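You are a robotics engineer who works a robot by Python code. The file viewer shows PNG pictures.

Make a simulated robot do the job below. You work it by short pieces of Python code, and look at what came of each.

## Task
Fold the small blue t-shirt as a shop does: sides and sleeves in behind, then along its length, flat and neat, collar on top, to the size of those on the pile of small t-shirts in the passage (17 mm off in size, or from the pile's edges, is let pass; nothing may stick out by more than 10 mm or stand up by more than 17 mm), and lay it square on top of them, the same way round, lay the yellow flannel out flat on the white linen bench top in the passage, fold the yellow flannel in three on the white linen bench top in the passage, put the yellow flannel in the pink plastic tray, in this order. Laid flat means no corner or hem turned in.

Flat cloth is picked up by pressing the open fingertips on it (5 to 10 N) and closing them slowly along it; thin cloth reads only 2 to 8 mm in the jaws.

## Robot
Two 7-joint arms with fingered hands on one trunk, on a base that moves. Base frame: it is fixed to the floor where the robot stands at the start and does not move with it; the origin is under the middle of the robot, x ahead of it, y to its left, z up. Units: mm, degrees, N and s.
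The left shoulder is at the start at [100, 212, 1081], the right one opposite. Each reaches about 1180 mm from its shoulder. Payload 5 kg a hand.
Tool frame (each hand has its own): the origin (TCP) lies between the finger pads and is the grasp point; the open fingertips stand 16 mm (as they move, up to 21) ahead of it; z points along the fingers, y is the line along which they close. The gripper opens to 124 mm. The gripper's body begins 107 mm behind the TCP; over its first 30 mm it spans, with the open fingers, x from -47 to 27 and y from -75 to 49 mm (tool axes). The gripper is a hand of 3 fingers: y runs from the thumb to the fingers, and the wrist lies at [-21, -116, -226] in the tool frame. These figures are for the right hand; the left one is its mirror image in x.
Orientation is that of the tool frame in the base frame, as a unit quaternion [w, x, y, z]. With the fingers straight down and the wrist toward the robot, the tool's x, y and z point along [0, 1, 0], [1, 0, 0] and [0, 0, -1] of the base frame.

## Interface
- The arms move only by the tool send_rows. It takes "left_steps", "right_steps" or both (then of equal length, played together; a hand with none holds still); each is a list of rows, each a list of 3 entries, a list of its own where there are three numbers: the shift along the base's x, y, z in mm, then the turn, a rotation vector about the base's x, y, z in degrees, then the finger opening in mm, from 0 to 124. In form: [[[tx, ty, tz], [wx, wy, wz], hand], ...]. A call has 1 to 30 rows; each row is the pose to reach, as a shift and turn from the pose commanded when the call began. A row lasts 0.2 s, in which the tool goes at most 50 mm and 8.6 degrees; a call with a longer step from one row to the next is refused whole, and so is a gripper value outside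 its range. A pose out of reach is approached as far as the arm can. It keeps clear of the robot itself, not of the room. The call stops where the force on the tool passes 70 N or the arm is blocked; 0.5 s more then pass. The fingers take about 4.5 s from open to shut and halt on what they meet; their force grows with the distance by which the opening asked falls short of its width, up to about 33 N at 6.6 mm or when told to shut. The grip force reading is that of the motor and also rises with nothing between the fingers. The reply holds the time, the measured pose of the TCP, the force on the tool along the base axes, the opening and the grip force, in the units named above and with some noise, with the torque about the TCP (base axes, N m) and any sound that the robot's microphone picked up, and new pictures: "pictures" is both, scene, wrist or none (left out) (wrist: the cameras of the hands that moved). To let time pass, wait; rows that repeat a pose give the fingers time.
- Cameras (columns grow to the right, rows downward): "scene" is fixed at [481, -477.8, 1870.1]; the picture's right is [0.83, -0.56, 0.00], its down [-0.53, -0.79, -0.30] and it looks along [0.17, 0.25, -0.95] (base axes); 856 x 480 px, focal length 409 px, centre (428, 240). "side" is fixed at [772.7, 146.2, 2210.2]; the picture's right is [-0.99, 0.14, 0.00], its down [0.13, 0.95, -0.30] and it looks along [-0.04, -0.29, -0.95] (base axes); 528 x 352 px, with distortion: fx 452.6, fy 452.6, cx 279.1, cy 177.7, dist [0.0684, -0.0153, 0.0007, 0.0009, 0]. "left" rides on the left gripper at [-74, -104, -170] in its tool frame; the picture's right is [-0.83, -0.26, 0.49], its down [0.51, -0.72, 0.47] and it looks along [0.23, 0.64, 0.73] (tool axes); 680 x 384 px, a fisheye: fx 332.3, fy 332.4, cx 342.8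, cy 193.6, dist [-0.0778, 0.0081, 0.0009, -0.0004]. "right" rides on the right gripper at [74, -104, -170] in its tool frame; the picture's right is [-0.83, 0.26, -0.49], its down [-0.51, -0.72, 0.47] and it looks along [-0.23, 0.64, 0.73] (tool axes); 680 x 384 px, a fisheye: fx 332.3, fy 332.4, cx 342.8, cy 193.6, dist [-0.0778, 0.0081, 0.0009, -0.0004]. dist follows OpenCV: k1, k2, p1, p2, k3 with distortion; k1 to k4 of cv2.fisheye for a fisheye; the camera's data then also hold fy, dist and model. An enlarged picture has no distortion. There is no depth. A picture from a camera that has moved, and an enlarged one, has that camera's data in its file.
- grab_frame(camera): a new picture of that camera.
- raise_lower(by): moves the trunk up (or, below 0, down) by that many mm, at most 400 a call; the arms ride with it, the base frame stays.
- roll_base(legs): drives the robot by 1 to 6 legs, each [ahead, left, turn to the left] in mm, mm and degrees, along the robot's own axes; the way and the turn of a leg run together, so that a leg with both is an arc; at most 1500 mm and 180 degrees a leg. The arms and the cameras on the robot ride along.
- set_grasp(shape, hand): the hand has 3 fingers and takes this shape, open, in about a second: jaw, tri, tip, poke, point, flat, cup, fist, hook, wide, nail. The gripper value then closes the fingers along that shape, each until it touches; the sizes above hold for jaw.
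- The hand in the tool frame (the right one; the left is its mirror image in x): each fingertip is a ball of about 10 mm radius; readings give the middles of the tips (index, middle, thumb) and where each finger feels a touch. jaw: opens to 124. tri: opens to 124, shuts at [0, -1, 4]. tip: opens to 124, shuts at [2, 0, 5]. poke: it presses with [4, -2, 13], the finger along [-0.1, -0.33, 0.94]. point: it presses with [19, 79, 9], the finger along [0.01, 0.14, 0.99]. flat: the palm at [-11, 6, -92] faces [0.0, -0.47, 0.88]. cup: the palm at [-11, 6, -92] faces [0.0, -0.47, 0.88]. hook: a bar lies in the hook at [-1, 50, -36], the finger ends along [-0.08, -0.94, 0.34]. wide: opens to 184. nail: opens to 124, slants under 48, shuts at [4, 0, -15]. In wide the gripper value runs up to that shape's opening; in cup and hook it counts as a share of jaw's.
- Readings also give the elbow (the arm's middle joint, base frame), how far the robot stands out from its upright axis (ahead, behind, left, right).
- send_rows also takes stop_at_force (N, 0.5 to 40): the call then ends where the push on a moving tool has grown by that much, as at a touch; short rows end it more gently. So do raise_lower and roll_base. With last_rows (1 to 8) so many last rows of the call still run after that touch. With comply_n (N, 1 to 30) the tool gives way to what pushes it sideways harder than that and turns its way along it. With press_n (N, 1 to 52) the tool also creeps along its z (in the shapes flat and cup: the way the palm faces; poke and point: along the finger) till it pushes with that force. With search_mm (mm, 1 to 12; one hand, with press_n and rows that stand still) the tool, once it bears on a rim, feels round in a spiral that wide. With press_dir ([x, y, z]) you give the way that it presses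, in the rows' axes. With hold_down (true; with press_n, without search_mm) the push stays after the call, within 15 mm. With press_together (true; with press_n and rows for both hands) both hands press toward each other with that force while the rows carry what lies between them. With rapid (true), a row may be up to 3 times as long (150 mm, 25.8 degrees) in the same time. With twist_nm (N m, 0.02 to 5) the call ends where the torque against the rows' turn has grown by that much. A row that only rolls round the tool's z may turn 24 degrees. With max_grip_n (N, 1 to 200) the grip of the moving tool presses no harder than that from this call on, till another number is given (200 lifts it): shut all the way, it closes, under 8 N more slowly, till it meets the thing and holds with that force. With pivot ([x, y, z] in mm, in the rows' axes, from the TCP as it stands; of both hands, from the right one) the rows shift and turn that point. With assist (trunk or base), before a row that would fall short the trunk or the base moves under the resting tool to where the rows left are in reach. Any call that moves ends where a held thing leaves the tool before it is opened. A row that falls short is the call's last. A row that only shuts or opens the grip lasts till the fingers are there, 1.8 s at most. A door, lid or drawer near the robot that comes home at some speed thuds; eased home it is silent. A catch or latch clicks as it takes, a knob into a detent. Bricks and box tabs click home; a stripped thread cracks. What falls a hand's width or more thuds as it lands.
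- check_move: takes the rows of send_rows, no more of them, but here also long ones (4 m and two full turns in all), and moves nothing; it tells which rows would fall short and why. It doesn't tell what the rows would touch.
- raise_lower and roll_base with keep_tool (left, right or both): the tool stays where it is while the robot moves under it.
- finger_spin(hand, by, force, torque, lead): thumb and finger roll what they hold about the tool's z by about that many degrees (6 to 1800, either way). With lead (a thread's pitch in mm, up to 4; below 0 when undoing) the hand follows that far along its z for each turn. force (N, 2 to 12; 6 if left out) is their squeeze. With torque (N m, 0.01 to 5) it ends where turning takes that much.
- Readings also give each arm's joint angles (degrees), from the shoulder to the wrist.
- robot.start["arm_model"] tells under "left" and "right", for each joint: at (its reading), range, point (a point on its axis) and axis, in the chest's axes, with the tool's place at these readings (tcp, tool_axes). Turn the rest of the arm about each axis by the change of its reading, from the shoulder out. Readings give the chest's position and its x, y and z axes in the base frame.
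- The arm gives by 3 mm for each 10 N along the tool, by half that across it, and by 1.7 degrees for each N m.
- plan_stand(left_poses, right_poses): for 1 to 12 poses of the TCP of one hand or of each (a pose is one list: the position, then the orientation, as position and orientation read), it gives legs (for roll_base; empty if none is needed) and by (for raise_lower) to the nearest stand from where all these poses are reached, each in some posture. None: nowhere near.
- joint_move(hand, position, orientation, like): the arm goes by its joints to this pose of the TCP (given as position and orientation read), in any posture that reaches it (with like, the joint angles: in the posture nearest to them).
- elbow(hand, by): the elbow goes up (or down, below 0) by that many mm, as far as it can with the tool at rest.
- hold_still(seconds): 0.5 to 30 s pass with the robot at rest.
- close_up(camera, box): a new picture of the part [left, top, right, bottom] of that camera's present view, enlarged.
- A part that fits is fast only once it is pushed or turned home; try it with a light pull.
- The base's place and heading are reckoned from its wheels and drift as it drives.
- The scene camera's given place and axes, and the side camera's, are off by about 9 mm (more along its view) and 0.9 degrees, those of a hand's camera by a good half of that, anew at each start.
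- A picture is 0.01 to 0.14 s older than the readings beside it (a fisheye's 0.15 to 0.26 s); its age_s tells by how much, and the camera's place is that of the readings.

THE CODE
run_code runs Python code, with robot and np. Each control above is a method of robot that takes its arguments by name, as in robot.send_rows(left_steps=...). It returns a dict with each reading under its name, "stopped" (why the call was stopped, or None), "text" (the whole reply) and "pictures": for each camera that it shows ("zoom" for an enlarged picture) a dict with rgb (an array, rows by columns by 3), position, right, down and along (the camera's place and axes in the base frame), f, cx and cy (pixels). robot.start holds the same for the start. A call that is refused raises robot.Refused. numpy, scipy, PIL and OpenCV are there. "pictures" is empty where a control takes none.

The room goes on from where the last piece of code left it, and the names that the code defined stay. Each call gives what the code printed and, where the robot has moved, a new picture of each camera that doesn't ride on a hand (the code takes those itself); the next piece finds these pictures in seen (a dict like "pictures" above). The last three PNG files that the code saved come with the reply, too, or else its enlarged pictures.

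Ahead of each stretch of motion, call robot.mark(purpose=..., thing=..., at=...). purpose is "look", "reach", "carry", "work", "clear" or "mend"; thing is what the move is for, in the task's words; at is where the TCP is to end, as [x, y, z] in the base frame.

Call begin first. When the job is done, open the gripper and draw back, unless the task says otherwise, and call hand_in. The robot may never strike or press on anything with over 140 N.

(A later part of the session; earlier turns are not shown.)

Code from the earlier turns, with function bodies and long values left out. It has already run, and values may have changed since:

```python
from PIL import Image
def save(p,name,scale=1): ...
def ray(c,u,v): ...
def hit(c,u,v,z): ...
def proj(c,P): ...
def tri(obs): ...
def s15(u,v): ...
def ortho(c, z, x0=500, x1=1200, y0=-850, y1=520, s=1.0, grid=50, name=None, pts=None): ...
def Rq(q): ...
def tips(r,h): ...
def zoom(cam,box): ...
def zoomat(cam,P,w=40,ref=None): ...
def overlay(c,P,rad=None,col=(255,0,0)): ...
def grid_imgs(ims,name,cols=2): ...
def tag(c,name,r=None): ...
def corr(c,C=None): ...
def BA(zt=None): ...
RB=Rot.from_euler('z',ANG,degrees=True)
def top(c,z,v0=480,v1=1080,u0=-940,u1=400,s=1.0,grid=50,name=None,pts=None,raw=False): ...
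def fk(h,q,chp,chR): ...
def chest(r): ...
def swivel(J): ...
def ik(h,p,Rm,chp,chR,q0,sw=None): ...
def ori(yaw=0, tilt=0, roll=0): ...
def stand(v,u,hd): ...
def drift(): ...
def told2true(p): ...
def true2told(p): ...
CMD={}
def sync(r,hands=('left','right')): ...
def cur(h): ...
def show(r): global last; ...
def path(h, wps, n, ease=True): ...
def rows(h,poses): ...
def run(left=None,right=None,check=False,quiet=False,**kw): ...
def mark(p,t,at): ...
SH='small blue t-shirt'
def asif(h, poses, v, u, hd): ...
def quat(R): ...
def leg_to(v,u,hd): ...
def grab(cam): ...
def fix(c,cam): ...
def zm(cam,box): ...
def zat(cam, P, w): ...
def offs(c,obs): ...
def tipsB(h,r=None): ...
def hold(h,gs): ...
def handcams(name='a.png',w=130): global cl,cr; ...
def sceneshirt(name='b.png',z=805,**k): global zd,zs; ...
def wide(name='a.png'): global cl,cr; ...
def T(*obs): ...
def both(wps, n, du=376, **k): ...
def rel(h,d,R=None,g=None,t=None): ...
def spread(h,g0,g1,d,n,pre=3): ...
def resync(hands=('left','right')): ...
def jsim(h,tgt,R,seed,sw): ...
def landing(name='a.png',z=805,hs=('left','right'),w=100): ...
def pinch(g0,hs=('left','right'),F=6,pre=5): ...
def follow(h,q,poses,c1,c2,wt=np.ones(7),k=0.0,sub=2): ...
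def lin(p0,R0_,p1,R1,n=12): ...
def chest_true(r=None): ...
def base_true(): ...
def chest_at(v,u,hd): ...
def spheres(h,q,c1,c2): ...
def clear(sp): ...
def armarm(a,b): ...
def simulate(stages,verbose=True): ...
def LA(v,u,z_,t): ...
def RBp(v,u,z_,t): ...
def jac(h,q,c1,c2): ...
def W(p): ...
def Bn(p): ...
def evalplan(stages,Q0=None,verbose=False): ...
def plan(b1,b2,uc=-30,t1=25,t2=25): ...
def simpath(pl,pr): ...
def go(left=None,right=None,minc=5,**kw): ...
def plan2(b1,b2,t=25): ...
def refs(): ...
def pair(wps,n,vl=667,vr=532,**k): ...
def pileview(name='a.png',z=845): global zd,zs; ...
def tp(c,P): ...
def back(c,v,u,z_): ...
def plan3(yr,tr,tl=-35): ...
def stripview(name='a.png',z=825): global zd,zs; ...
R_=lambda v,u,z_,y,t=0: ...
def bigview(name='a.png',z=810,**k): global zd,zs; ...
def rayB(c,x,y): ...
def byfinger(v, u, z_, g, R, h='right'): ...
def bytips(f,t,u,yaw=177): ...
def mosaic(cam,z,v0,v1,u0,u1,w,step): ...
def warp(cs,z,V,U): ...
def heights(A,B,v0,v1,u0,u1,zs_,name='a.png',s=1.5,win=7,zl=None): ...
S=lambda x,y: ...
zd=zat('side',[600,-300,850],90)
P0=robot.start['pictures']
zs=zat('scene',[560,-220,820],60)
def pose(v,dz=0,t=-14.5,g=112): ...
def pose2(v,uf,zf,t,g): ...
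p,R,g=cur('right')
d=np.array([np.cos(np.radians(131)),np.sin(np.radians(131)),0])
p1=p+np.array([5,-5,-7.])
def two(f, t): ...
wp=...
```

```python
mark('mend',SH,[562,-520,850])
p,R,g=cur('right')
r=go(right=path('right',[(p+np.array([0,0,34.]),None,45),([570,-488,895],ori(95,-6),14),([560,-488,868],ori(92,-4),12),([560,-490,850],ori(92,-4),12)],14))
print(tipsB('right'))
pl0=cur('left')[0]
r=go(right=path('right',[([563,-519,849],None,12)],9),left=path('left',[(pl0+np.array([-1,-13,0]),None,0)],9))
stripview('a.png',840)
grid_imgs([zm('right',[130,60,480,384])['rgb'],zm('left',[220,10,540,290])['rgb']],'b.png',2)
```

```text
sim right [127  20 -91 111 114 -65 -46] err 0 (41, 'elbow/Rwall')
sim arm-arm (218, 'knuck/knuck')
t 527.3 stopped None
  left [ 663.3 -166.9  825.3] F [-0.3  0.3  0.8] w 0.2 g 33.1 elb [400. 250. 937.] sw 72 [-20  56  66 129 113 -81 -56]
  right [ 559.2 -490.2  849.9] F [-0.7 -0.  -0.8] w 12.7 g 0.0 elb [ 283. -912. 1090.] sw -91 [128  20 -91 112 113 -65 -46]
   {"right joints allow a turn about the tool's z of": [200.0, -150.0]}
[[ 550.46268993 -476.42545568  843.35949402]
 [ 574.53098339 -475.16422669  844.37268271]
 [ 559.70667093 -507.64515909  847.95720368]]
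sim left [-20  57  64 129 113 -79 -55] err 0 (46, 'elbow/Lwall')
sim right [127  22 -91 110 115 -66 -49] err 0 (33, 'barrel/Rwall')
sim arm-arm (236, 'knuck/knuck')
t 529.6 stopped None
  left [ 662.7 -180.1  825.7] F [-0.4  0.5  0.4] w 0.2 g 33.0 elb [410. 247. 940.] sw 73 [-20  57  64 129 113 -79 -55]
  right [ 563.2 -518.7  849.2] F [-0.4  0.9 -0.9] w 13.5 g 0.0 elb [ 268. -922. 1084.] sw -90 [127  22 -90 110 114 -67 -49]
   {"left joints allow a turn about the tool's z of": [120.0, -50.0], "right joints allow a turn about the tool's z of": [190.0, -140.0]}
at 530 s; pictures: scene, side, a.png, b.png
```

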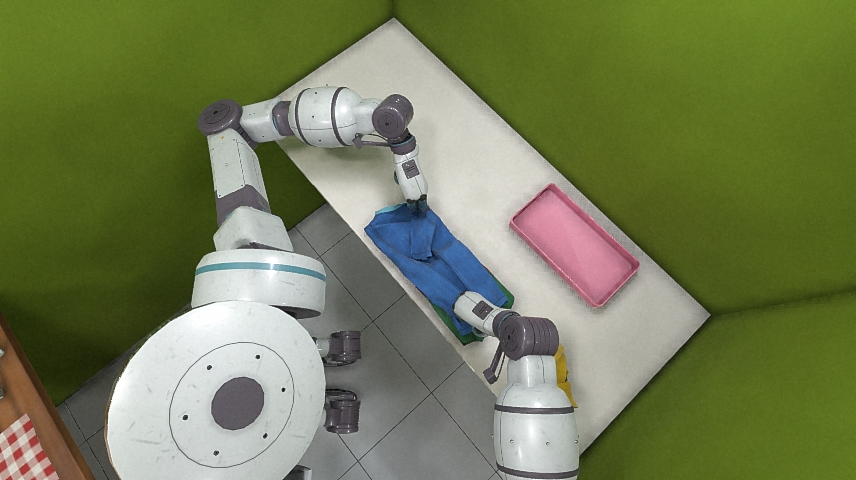

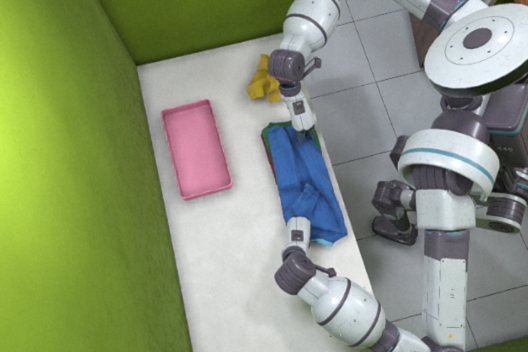

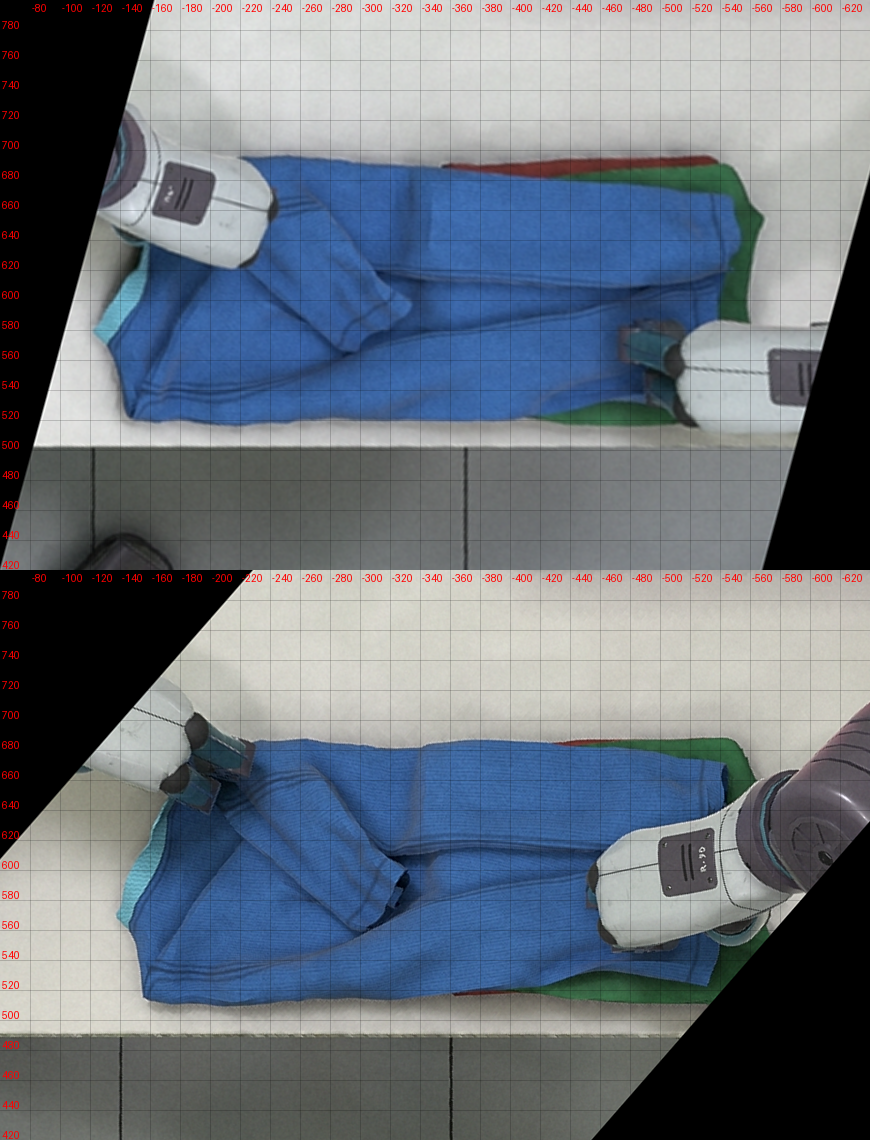

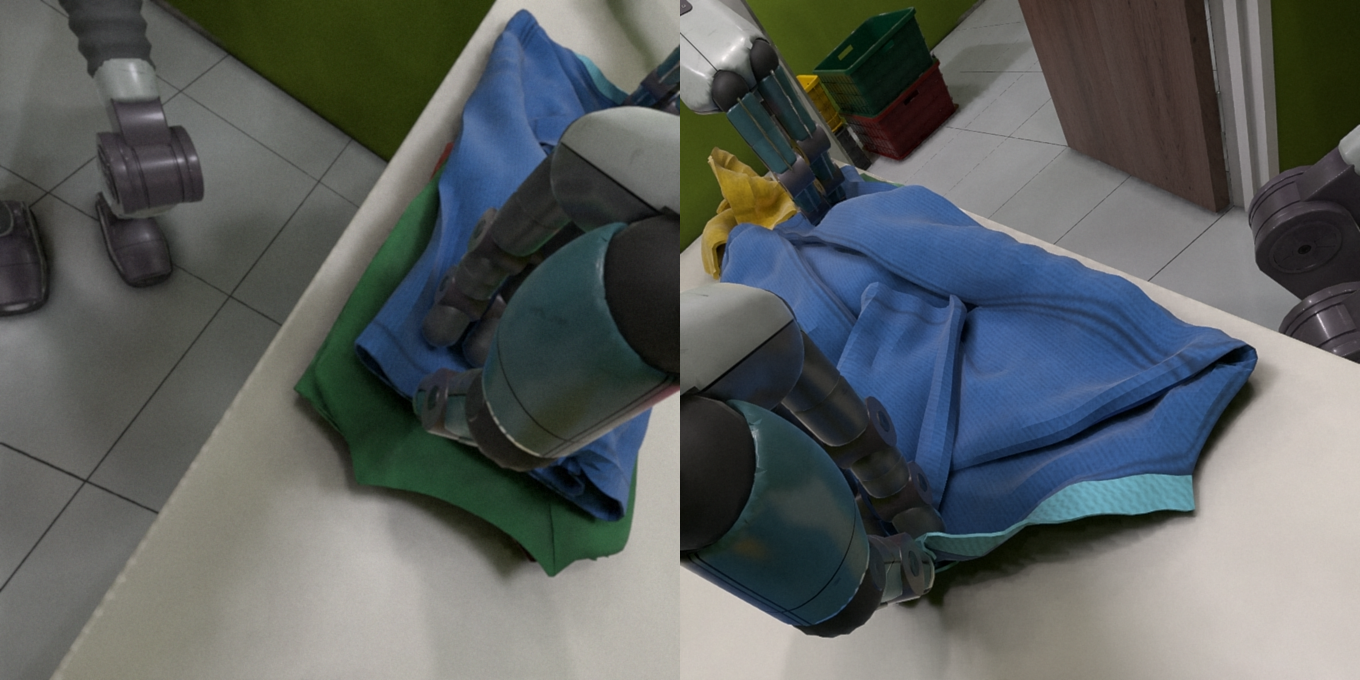

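```python
t=tipsB('right');print(t)
f=np.array([563,-505,843.])
R=ori(92,1)
def bf(f,g,R): 
    yb=RB.inv().apply(R.apply([0,1,0])); zb=RB.inv().apply(R.apply([0,0,1]))
    return (np.array(f,float)-yb*(g/2+10)-zb*5,R,g)
ps=[bf(f,g,ori(92,-8)) for g in (18,24,30)]+[bf(f,32,ori(92,-2)),bf(f,32,ori(92,3)),bf(f,32,ori(92,3))]+[bf(f,g,ori(92,3)) for g in (26,20,14,8,2,0,0)]
r=go(right=ps)
print(tipsB('right'))
p=cur('right')[0];pl0=cur('left')[0]
r=go(right=path('right',[(p+np.array([0,-6,12]),None,0),(p+np.array([0,-30,12]),None,0)],8),left=path('left',[(pl0+np.array([0,-10,0]),None,0)],8))
stripview('a.png',840)
grid_imgs([zm('right',[130,60,480,384])['rgb'],zm('left',[220,10,540,290])['rgb']],'b.png',2)
```

```text
[[ 555.25580485 -503.62215682  842.79621676]
 [ 577.4018535  -501.859667    844.16959168]
 [ 563.80981725 -536.07423396  847.22245231]]
sim right [123  24 -88 109 118 -65 -53] err 0 (8, 'barrel/Rwall')
sim arm-arm (246, 'knuck/knuck')
t 532.9 stopped None
  left [ 662.5 -180.   825.8] F [-0.3  0.2  0.7] w 0.2 g 32.7 elb [410. 247. 938.] sw 73 [-20  57  65 130 113 -79 -54]
  right [ 563.6 -515.5  847.5] F [-0.5  0.5 -0.2] w 0.0 g 6.1 elb [ 255. -930. 1060.] sw -88 [124  24 -89 109 119 -65 -53]
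   {"right joints allow a turn about the tool's z of": [190.0, -140.0]}
[[ 554.49081446 -511.508262    842.78542447]
 [ 578.21265325 -508.91683324  842.41278301]
 [ 564.17182164 -524.42346881  841.66491872]]
sim left [-19  58  64 130 113 -78 -54] err 0 (48, 'elbow/Lwall')
sim right [124  26 -87 108 121 -67 -56] err 0 (0, 'barrel/Rwall')
sim arm-arm (256, 'knuck/knuck')
Traceback (most recent call last):
  File "code219", line 11, in <module>
    r=go(right=path('right',[(p+np.array([0,-6,12]),None,0),(p+np.array([0,-30,12]),None,0)],8),left=path('left',[(pl0+np.array([0,-10,0]),None,0)],8))
  File "code63", line 11, in go
    if not ok or aa[0]<0: raise RuntimeError('not run: clearance')
                          ^^^^^^^^^^^^^^^^^^^^^^^^^^^^^^^^^^^^^^^^
RuntimeError: not run: clearance
at 533 s; pictures: scene, side
```

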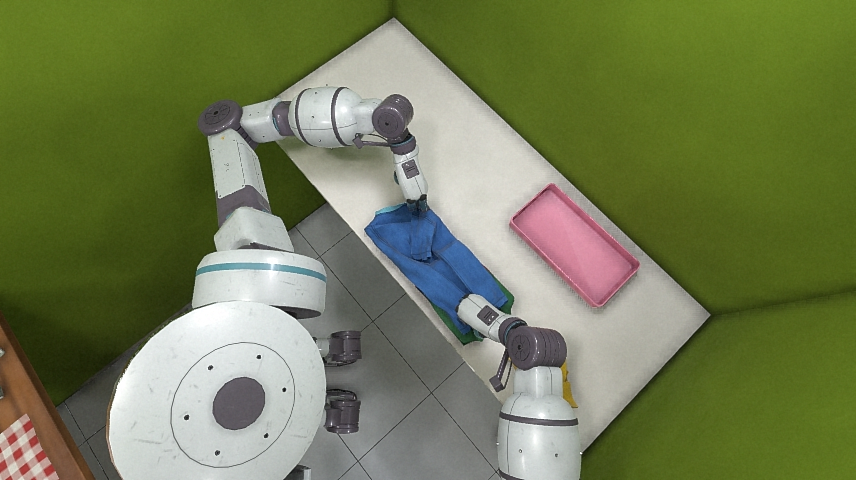

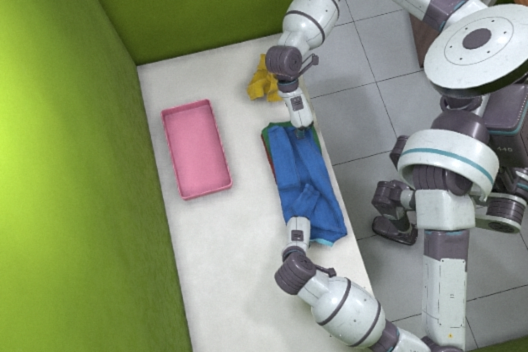

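```python
Image.fromarray(zm('right',[230,130,450,350])['rgb']).save('c.png')
p=cur('right')[0];pl0=cur('left')[0]
r=go(right=[cur('right')]+path('right',[(p+np.array([0,-5,11]),ori(92,-7),0),(p+np.array([0,-29,12]),ori(92,-13),0)],8),left=path('left',[(pl0+np.array([0,-10,0]),None,0)],9))
stripview('a.png',840)
grid_imgs([zm('right',[130,60,480,384])['rgb'],zm('left',[220,10,540,290])['rgb']],'b.png',2)
```

```text
sim left [-19  58  64 130 113 -78 -54] err 0 (48, 'elbow/Lwall')
sim right [132  21 -93 111 112 -70 -46] err 0 (17, 'barrel/Rwall')
sim arm-arm (239, 'knuck/knuck')
t 535.8 stopped None
  left [ 662.4 -189.8  825.5] F [-0.3  0.5  0.6] w 0.2 g 33.1 elb [418. 246. 941.] sw 73 [-19  58  64 130 112 -78 -53]
  right [ 563.5 -544.3  859.1] F [ 0.1  0.9 -1.2] w 0.0 g 33.5 elb [ 274. -917. 1125.] sw -95 [132  21 -93 110 112 -70 -46]
   {"left joints allow a turn about the tool's z of": [120.0, -50.0], "right joints allow a turn about the tool's z of": [190.0, -150.0]}
at 537 s; pictures: scene, side, c.png, a.png, b.png
```

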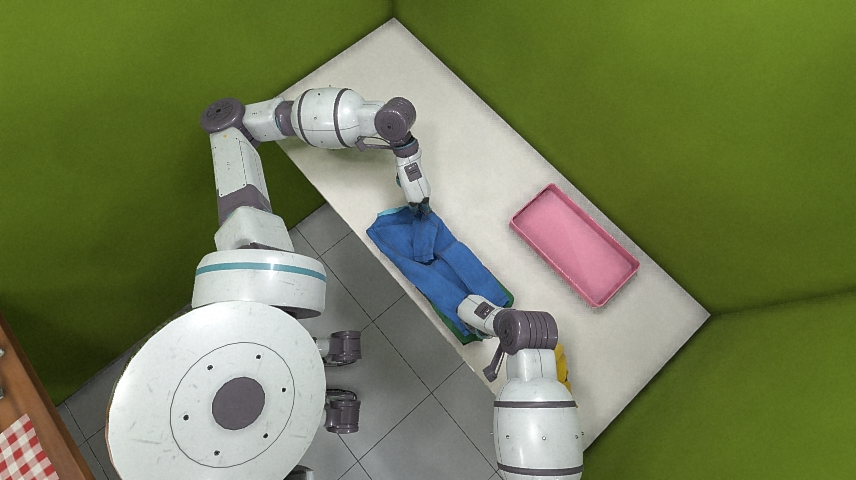

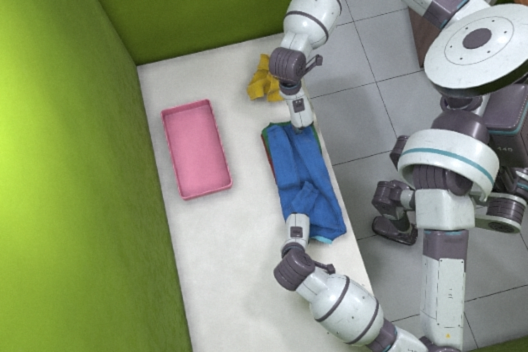

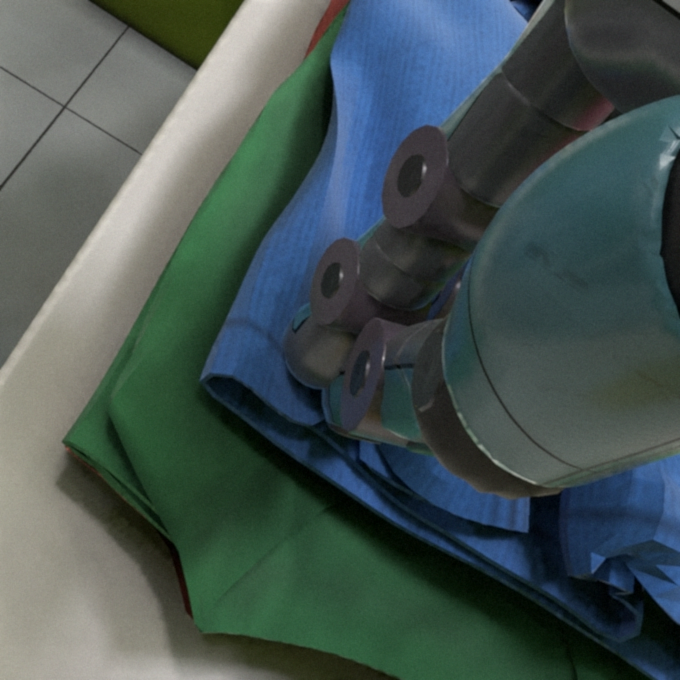

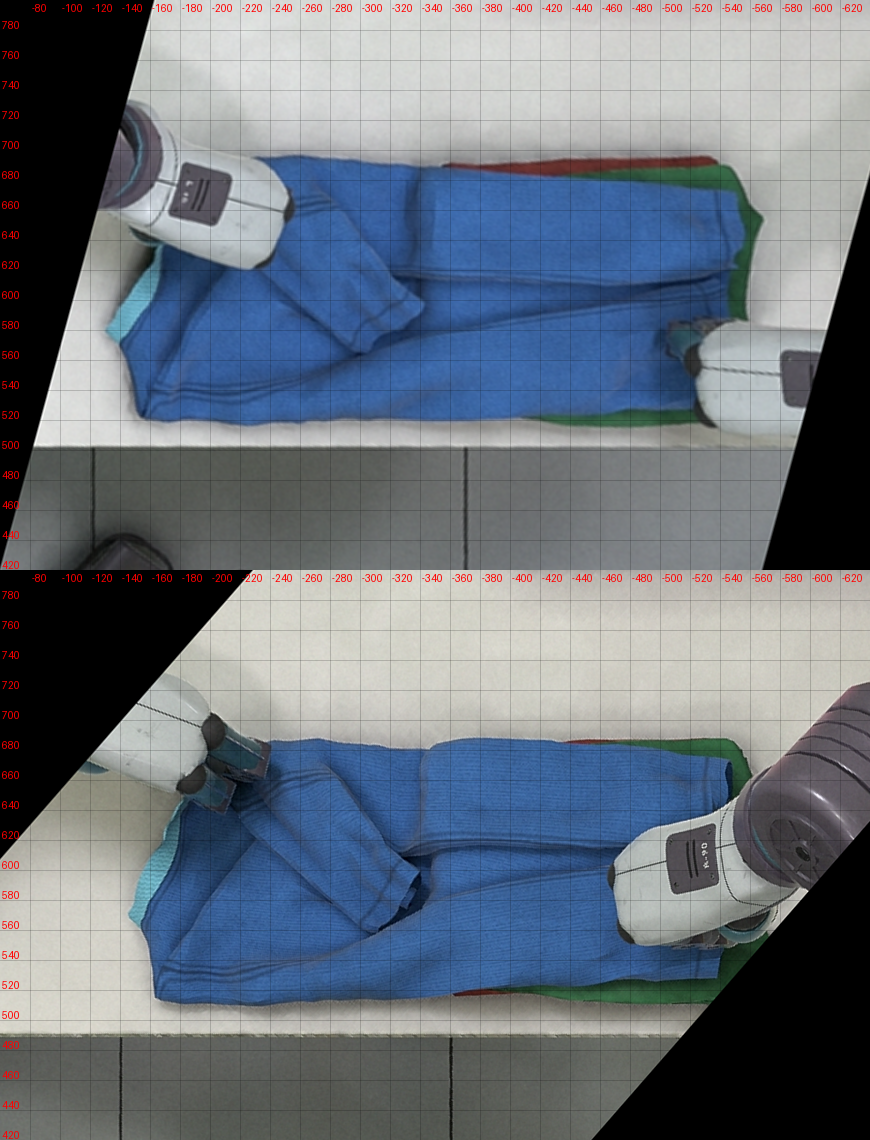

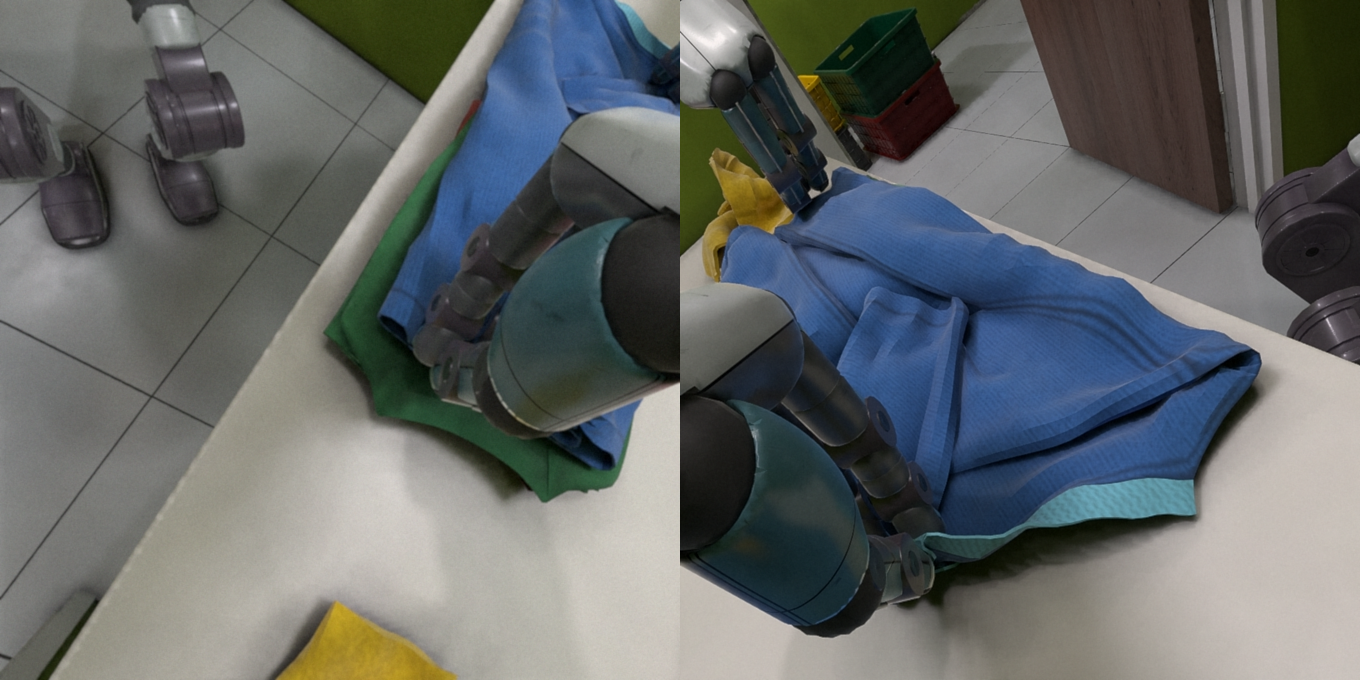

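```python
k2=dict(v0=480,v1=720,u0=-610,u1=-320,s=2.4,grid=10)
grid_imgs([top(P0[c],zz,**k2) for zz in (812,830) for c in ('scene','side')],'a.png',2)
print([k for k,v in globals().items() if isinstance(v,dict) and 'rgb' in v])
```

```text
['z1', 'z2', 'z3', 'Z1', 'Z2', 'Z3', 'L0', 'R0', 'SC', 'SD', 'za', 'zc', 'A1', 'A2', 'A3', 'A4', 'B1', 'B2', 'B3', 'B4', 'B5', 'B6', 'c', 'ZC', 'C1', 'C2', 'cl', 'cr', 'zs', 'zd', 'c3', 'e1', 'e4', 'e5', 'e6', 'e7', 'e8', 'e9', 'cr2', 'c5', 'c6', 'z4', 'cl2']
at 537 s; pictures: a.png
```

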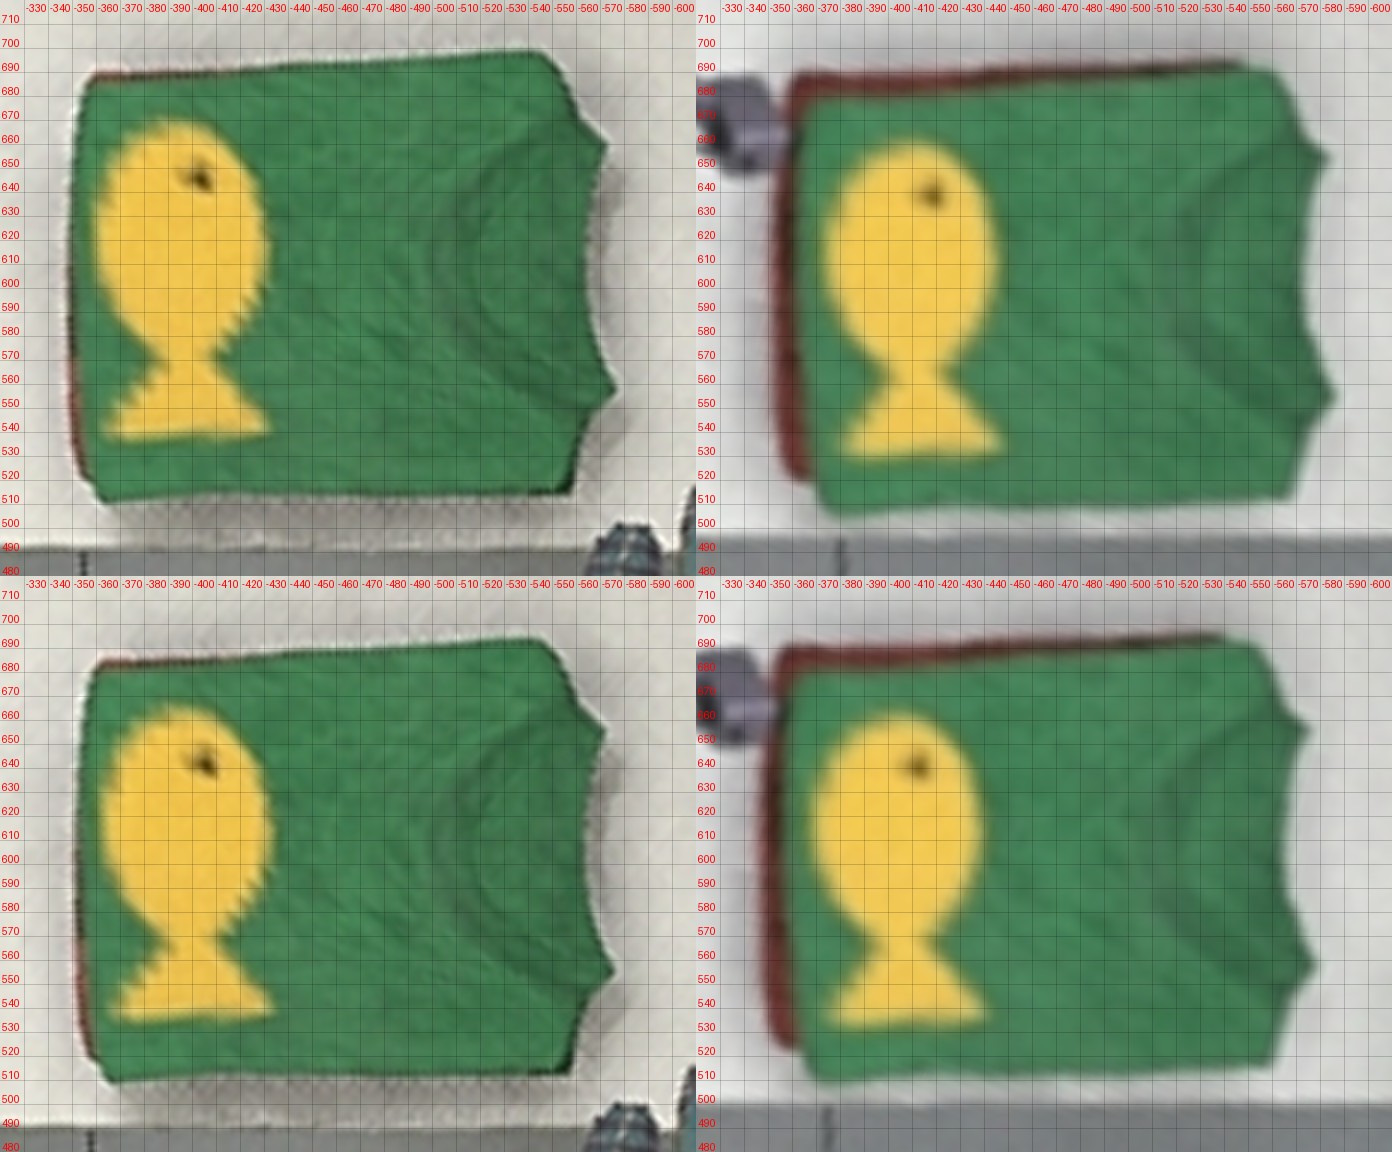

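```python
mark('reach',SH,[536,-175,832])
p,R,g=cur('right')
r=go(right=path('right',[(p+np.array([0,-3,30]),None,25),([540,-400,915],ori(100,-8),46),([536,-215,880],ori(105,-5),46),([535,-172,833],ori(105,-3),46)],18))
print(tipsB('right'))
landing('a.png',812,hs=('right',),w=80)
stripview('b.png',830)
```

```text
sim right [130 -14 -94 104 110 -55 -33] err 0 (37, 'fore0/Rwall')
sim arm-arm (38, 'knuck/palm')
t 540.8 stopped None
  left [ 662.5 -190.   825.3] F [-0.3  0.3  0.7] w 0.2 g 33.4 elb [418. 246. 942.] sw 73 [-19  58  64 130 112 -78 -54]
  right [ 534.7 -172.7  832.6] F [-0.4  0.3 -1.1] w 46.0 g 0.0 elb [ 457. -691. 1080.] sw -91 [126 -14 -92 104 107 -58 -32]
   {"right joints allow a turn about the tool's z of": [80.0, -40.0]}
[[ 517.3782537  -143.82547156  825.55884844]
 [ 542.17207832 -138.20966748  826.99377201]
 [ 543.66766301 -204.56690226  831.18073017]]
at 541 s; pictures: scene, side, a.png, b.png
```

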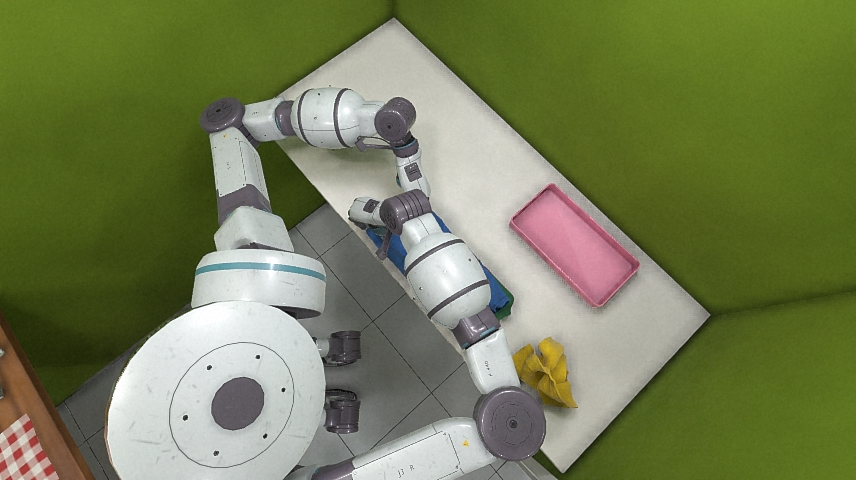

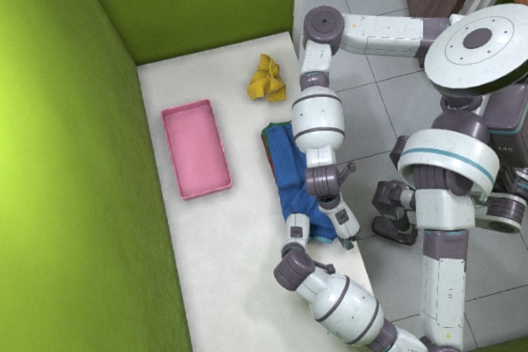

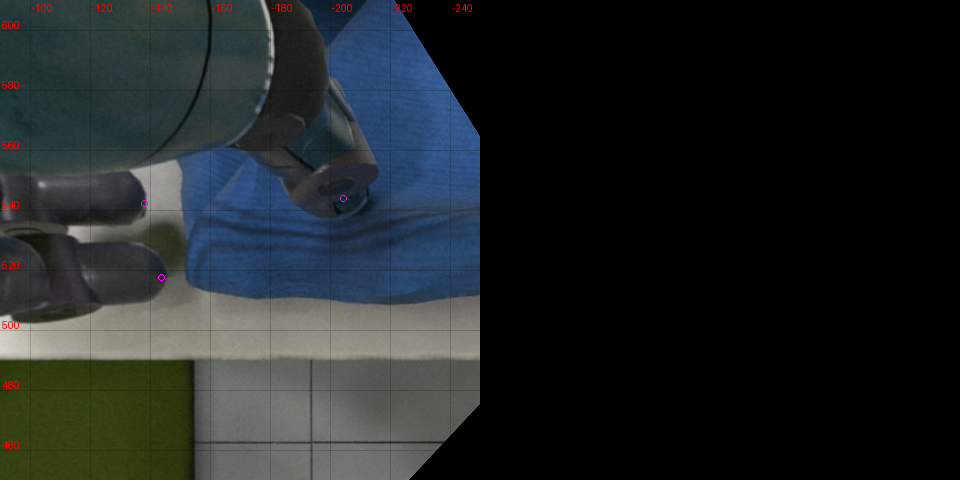

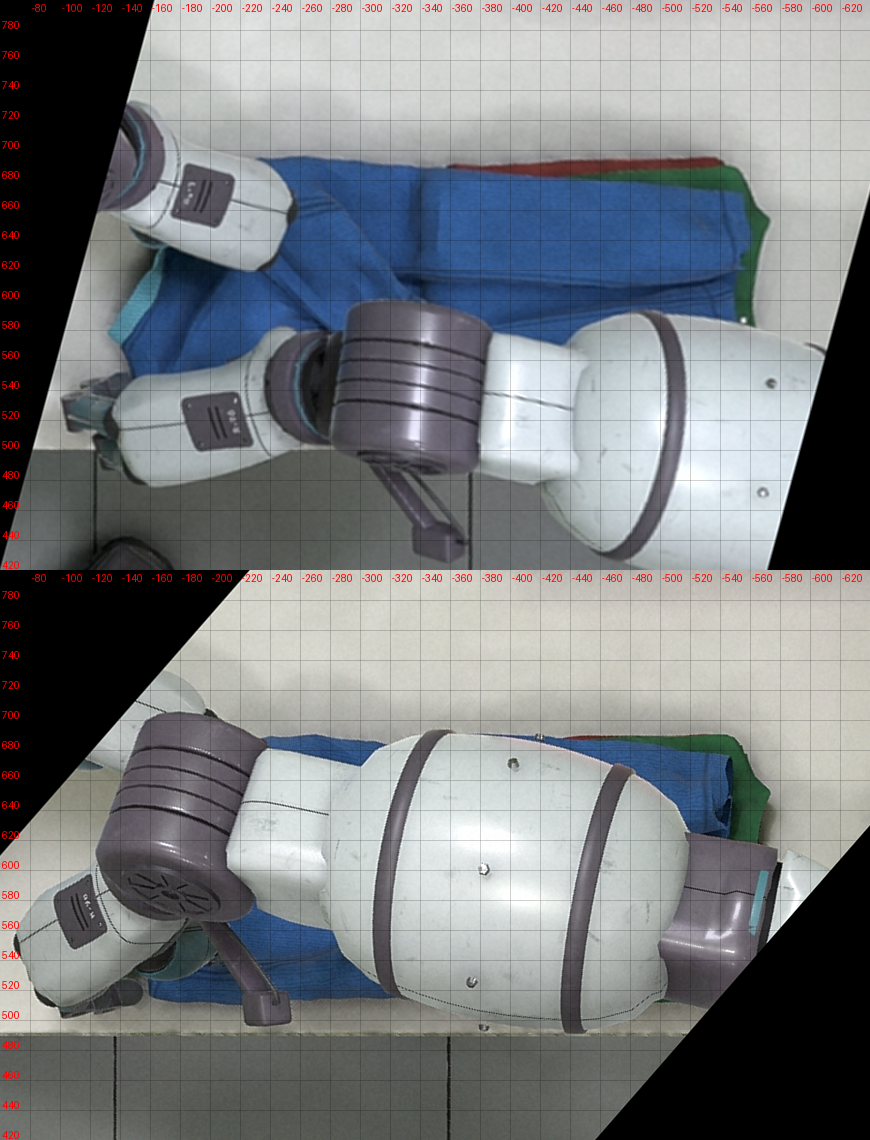

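```python
r=go(right=path('right',[([536,-165,819.5],ori(105,-2),46)],3))
p,R,g=cur('right')
d=-np.array([np.cos(np.radians(105)),np.sin(np.radians(105)),0])
gs=[46]*4+list(np.arange(42,9,-4))+[5,0,0]
r=run(right=[(p+d*19*(46-x)/46,R,x) for x in gs],press_n=8); CMD['right'][2]=0.
mark('work',SH,[600,-490,895])
pl=path('left',[([664,-200,866],ori(-100,5),0),([666,-258,922],ori(-92,5),0),([667,-375,940],ori(-90,-4),0),([666,-500,897],ori(-90,-15),0)],19)
pr=path('right',[([539,-194,860],ori(100,-5),0),([538,-250,916],ori(92,-7),0),([537,-365,932],ori(88,-6),0),([536,-482,893],ori(85,-3),0)],19)
r=go(left=pl,right=pr)
cl=grab('left');cr=grab('right')
pileview('a.png',858)
grid_imgs([cl['rgb'],cr['rgb']],'b.png',1)
grid_imgs([zd['rgb'],zs['rgb']],'c.png',1)
```

```text
sim right [125 -15 -93 103 106 -57 -33] err 0 (75, 'knuck/bench')
sim arm-arm (33, 'knuck/palm')
t 541.9 stopped None
  left [ 662.6 -189.6  825.4] F [-0.4  0.3  0.7] w 0.2 g 33.3 elb [418. 246. 942.] sw 73 [-19  58  64 130 112 -78 -54]
  right [ 536.7 -164.3  819.7] F [-0.6  0.5 -1.3] w 46.0 g 0.0 elb [ 459. -685. 1069.] sw -91 [125 -15 -93 103 106 -57 -32]
   {"right joints allow a turn about the tool's z of": [80.0, -40.0]}
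t 545.6 stopped None
  left [ 661.9 -190.   825.8] F [-0.4  0.2  0.5] w 0.2 g 33.3 elb [418. 246. 942.] sw 73 [-19  58  64 130 112 -78 -54]
  right [ 539.9 -182.3  814.7] F [-3.2  0.3  9.6] w 6.8 g 32.9 elb [ 453. -702. 1059.] sw -90 [124 -13 -93 103 106 -58 -34]
   {'right_touch': [[12.6, 15.6, 16.1], None, None], "right joints allow a turn about the tool's z of": [90.0, -40.0]}
sim left [-25 115  65 126  97 -63   9] err 0 (49, 'elbow/Lwall')
sim right [127  23 -86 117 111 -65 -34] err 0 (45, 'elbow/Rwall')
sim arm-arm (30, 'knuck/palm')
t 550.1 stopped None
  left [ 666.  -499.6  896.5] F [-0.1  0.8  0.2] w 0.2 g 33.1 elb [ 712.   -6. 1180.] sw 99 [-25 115  66 126  97 -63   9]
  right [ 537.4 -482.5  889.1] F [-0.6  0.3 -1.1] w 0.9 g 32.7 elb [ 264. -925. 1089.] sw -88 [127  22 -86 117 111 -65 -34]
   {"left joints allow a turn about the tool's z of": [160.0, -40.0], "right joints allow a turn about the tool's z of": [180.0, -50.0]}
at 550 s; pictures: scene, side, a.png, b.png, c.png
```

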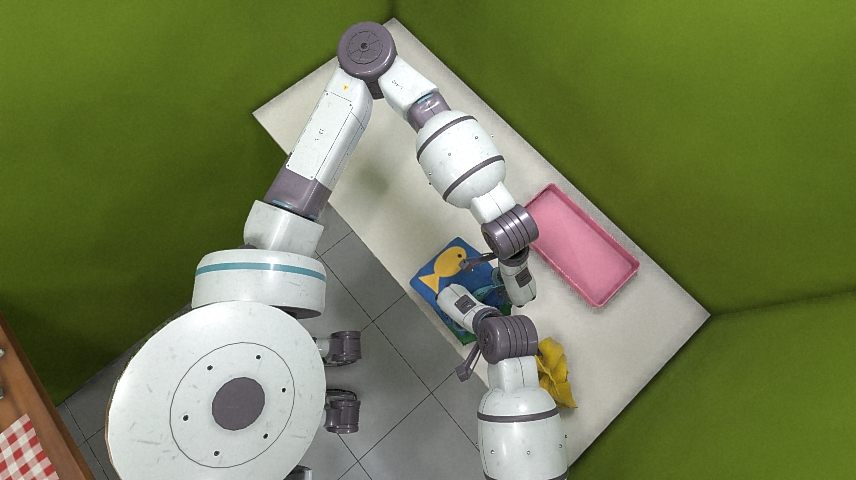

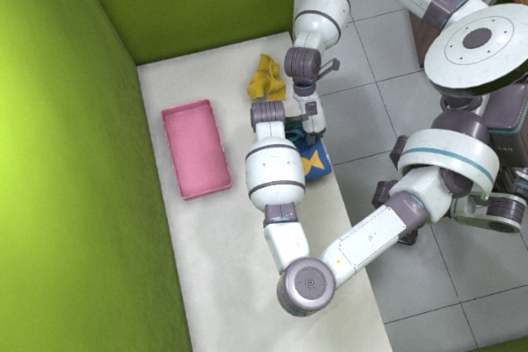

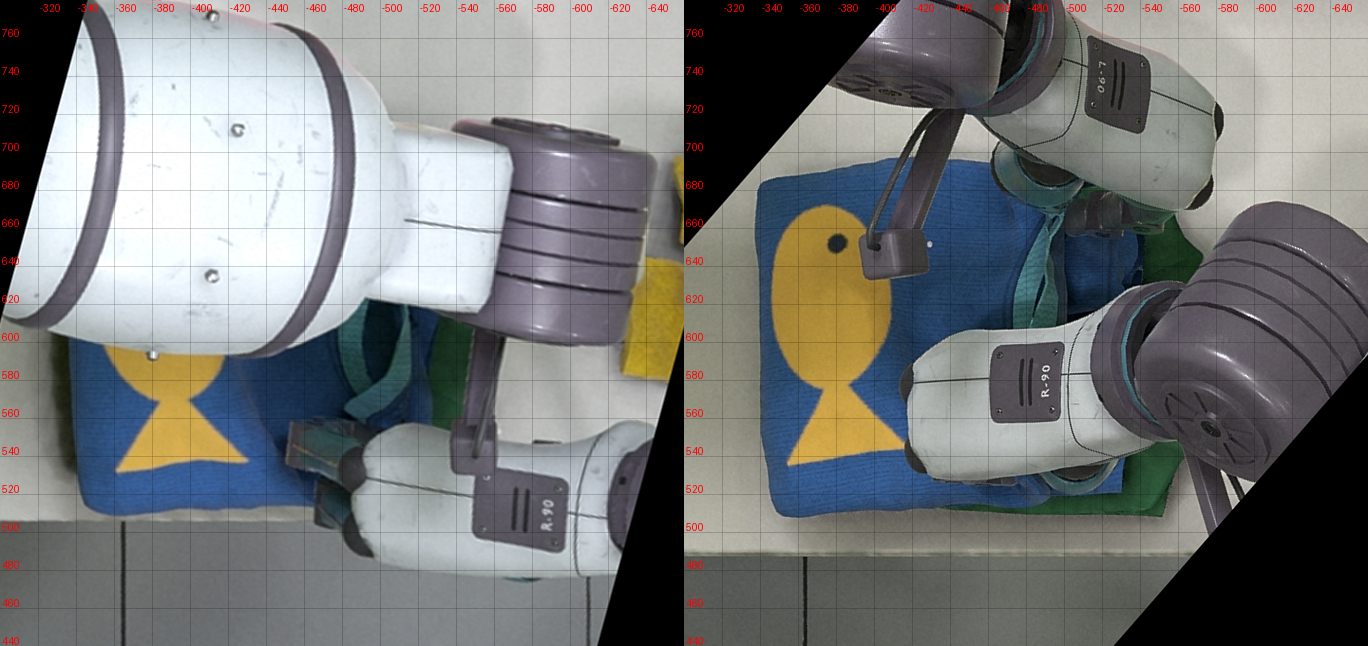

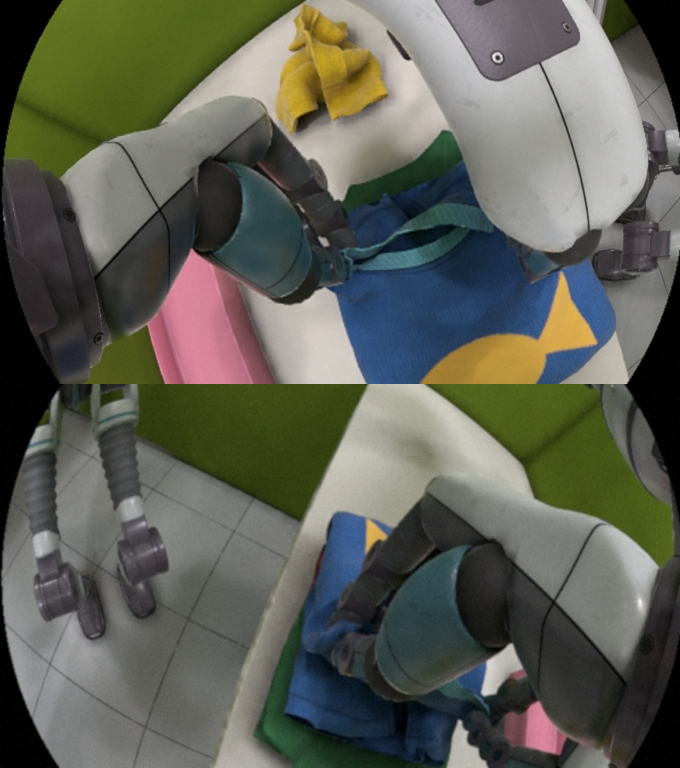

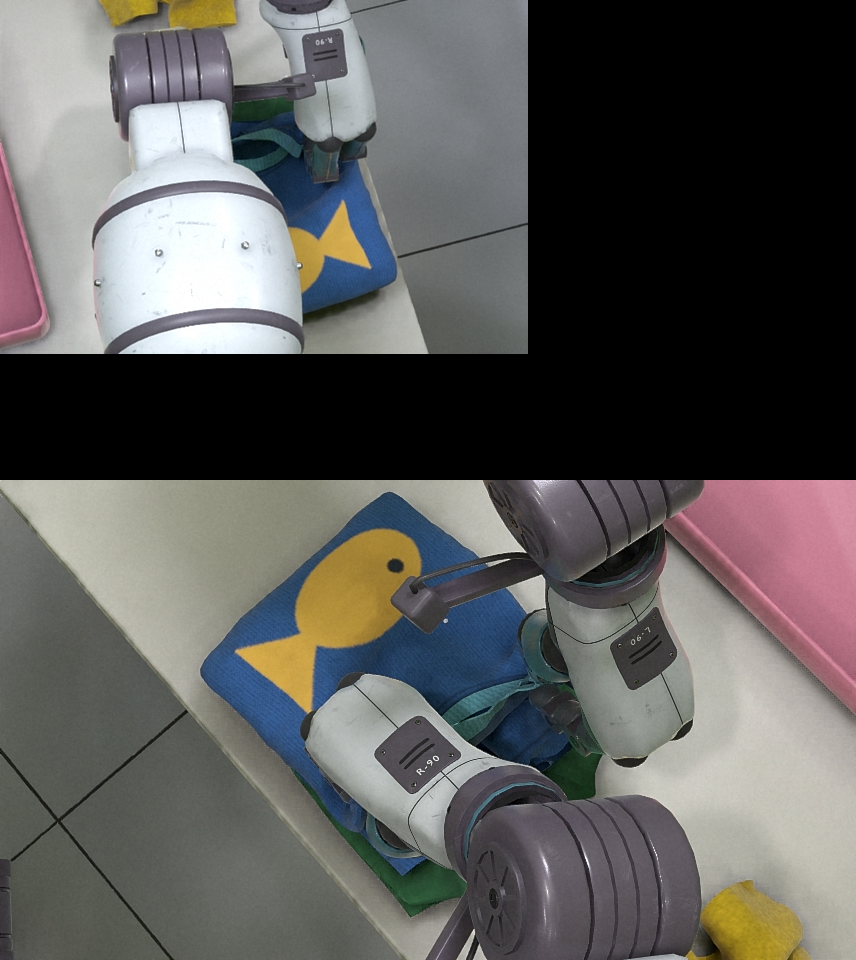

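```python
mark('work',SH,[598,-505,876])
r=go(left=path('left',[([662,-513,878],ori(-90,-12),0)],4),right=path('right',[([533,-497,873],ori(87,-3),0)],4))
pL=cur('left')[0];pR=cur('right')[0]
gs=[6,12,18,24,30,36,42,44]
pl=[(pL+np.array([0,-21*x/44,0]),ori(-90,-12+12*x/44),x) for x in gs]
pr=[(pR+np.array([0,-21*x/44,4*x/44]),ori(87,-3-7*x/44),x) for x in gs]
r=go(left=pl,right=pr)
print(tipsB('left'),tipsB('right'))
pileview('a.png',860)
grid_imgs([zm('left',[230,110,530,384])['rgb'],zm('right',[200,110,500,384])['rgb']],'b.png',2)
```

```text
sim left [-27 115  65 127  94 -58  10] err 0 (90, 'knuck/pile')
sim right [125  24 -86 117 111 -66 -38] err 0 (43, 'barrel/Rwall')
sim arm-arm (41, 'cam/palm')
t 551.8 stopped None
  left [ 662.5 -513.5  878.5] F [-0.1  1.4  0.6] w 0.2 g 32.9 elb [ 715.   -8. 1171.] sw 100 [-27 115  65 127  94 -58  10]
  right [ 533.5 -497.4  873.2] F [-0.7  0.4 -0.8] w 0.9 g 33.3 elb [ 255. -931. 1080.] sw -88 [126  24 -86 117 111 -66 -38]
   {"left joints allow a turn about the tool's z of": [170.0, -50.0], "right joints allow a turn about the tool's z of": [180.0, -50.0]}
sim left [-29 111  66 129  90 -47  10] err 0 (91, 'knuck/pile')
sim right [130  23 -88 116 110 -69 -36] err 0 (42, 'barrel/Rwall')
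sim arm-arm (43, 'palm/palm')
t 553.9 stopped None
  left [ 662.3 -534.6  878.3] F [0.1 0.3 0.2] w 38.4 g 0.1 elb [ 705.   21. 1151.] sw 98 [-29 111  65 129  90 -47  10]
  right [ 533.  -518.4  877.6] F [-0.4  0.5 -1.1] w 39.3 g 0.1 elb [ 259. -927. 1104.] sw -90 [129  23 -88 116 109 -70 -36]
   {"left joints allow a turn about the tool's z of": [180.0, -60.0], "right joints allow a turn about the tool's z of": [180.0, -60.0]}
[[ 654.59302724 -565.30216532  872.85109287]
 [ 678.1938738  -565.64594692  872.95997824]
 [ 662.54337708 -503.6943251   874.54695855]] [[ 527.07198241 -488.41218428  867.26425509]
 [ 550.43777824 -489.67262086  867.51100376]
 [ 530.89677263 -550.20739199  879.99701931]]
at 554 s; pictures: scene, side, a.png, b.png
```

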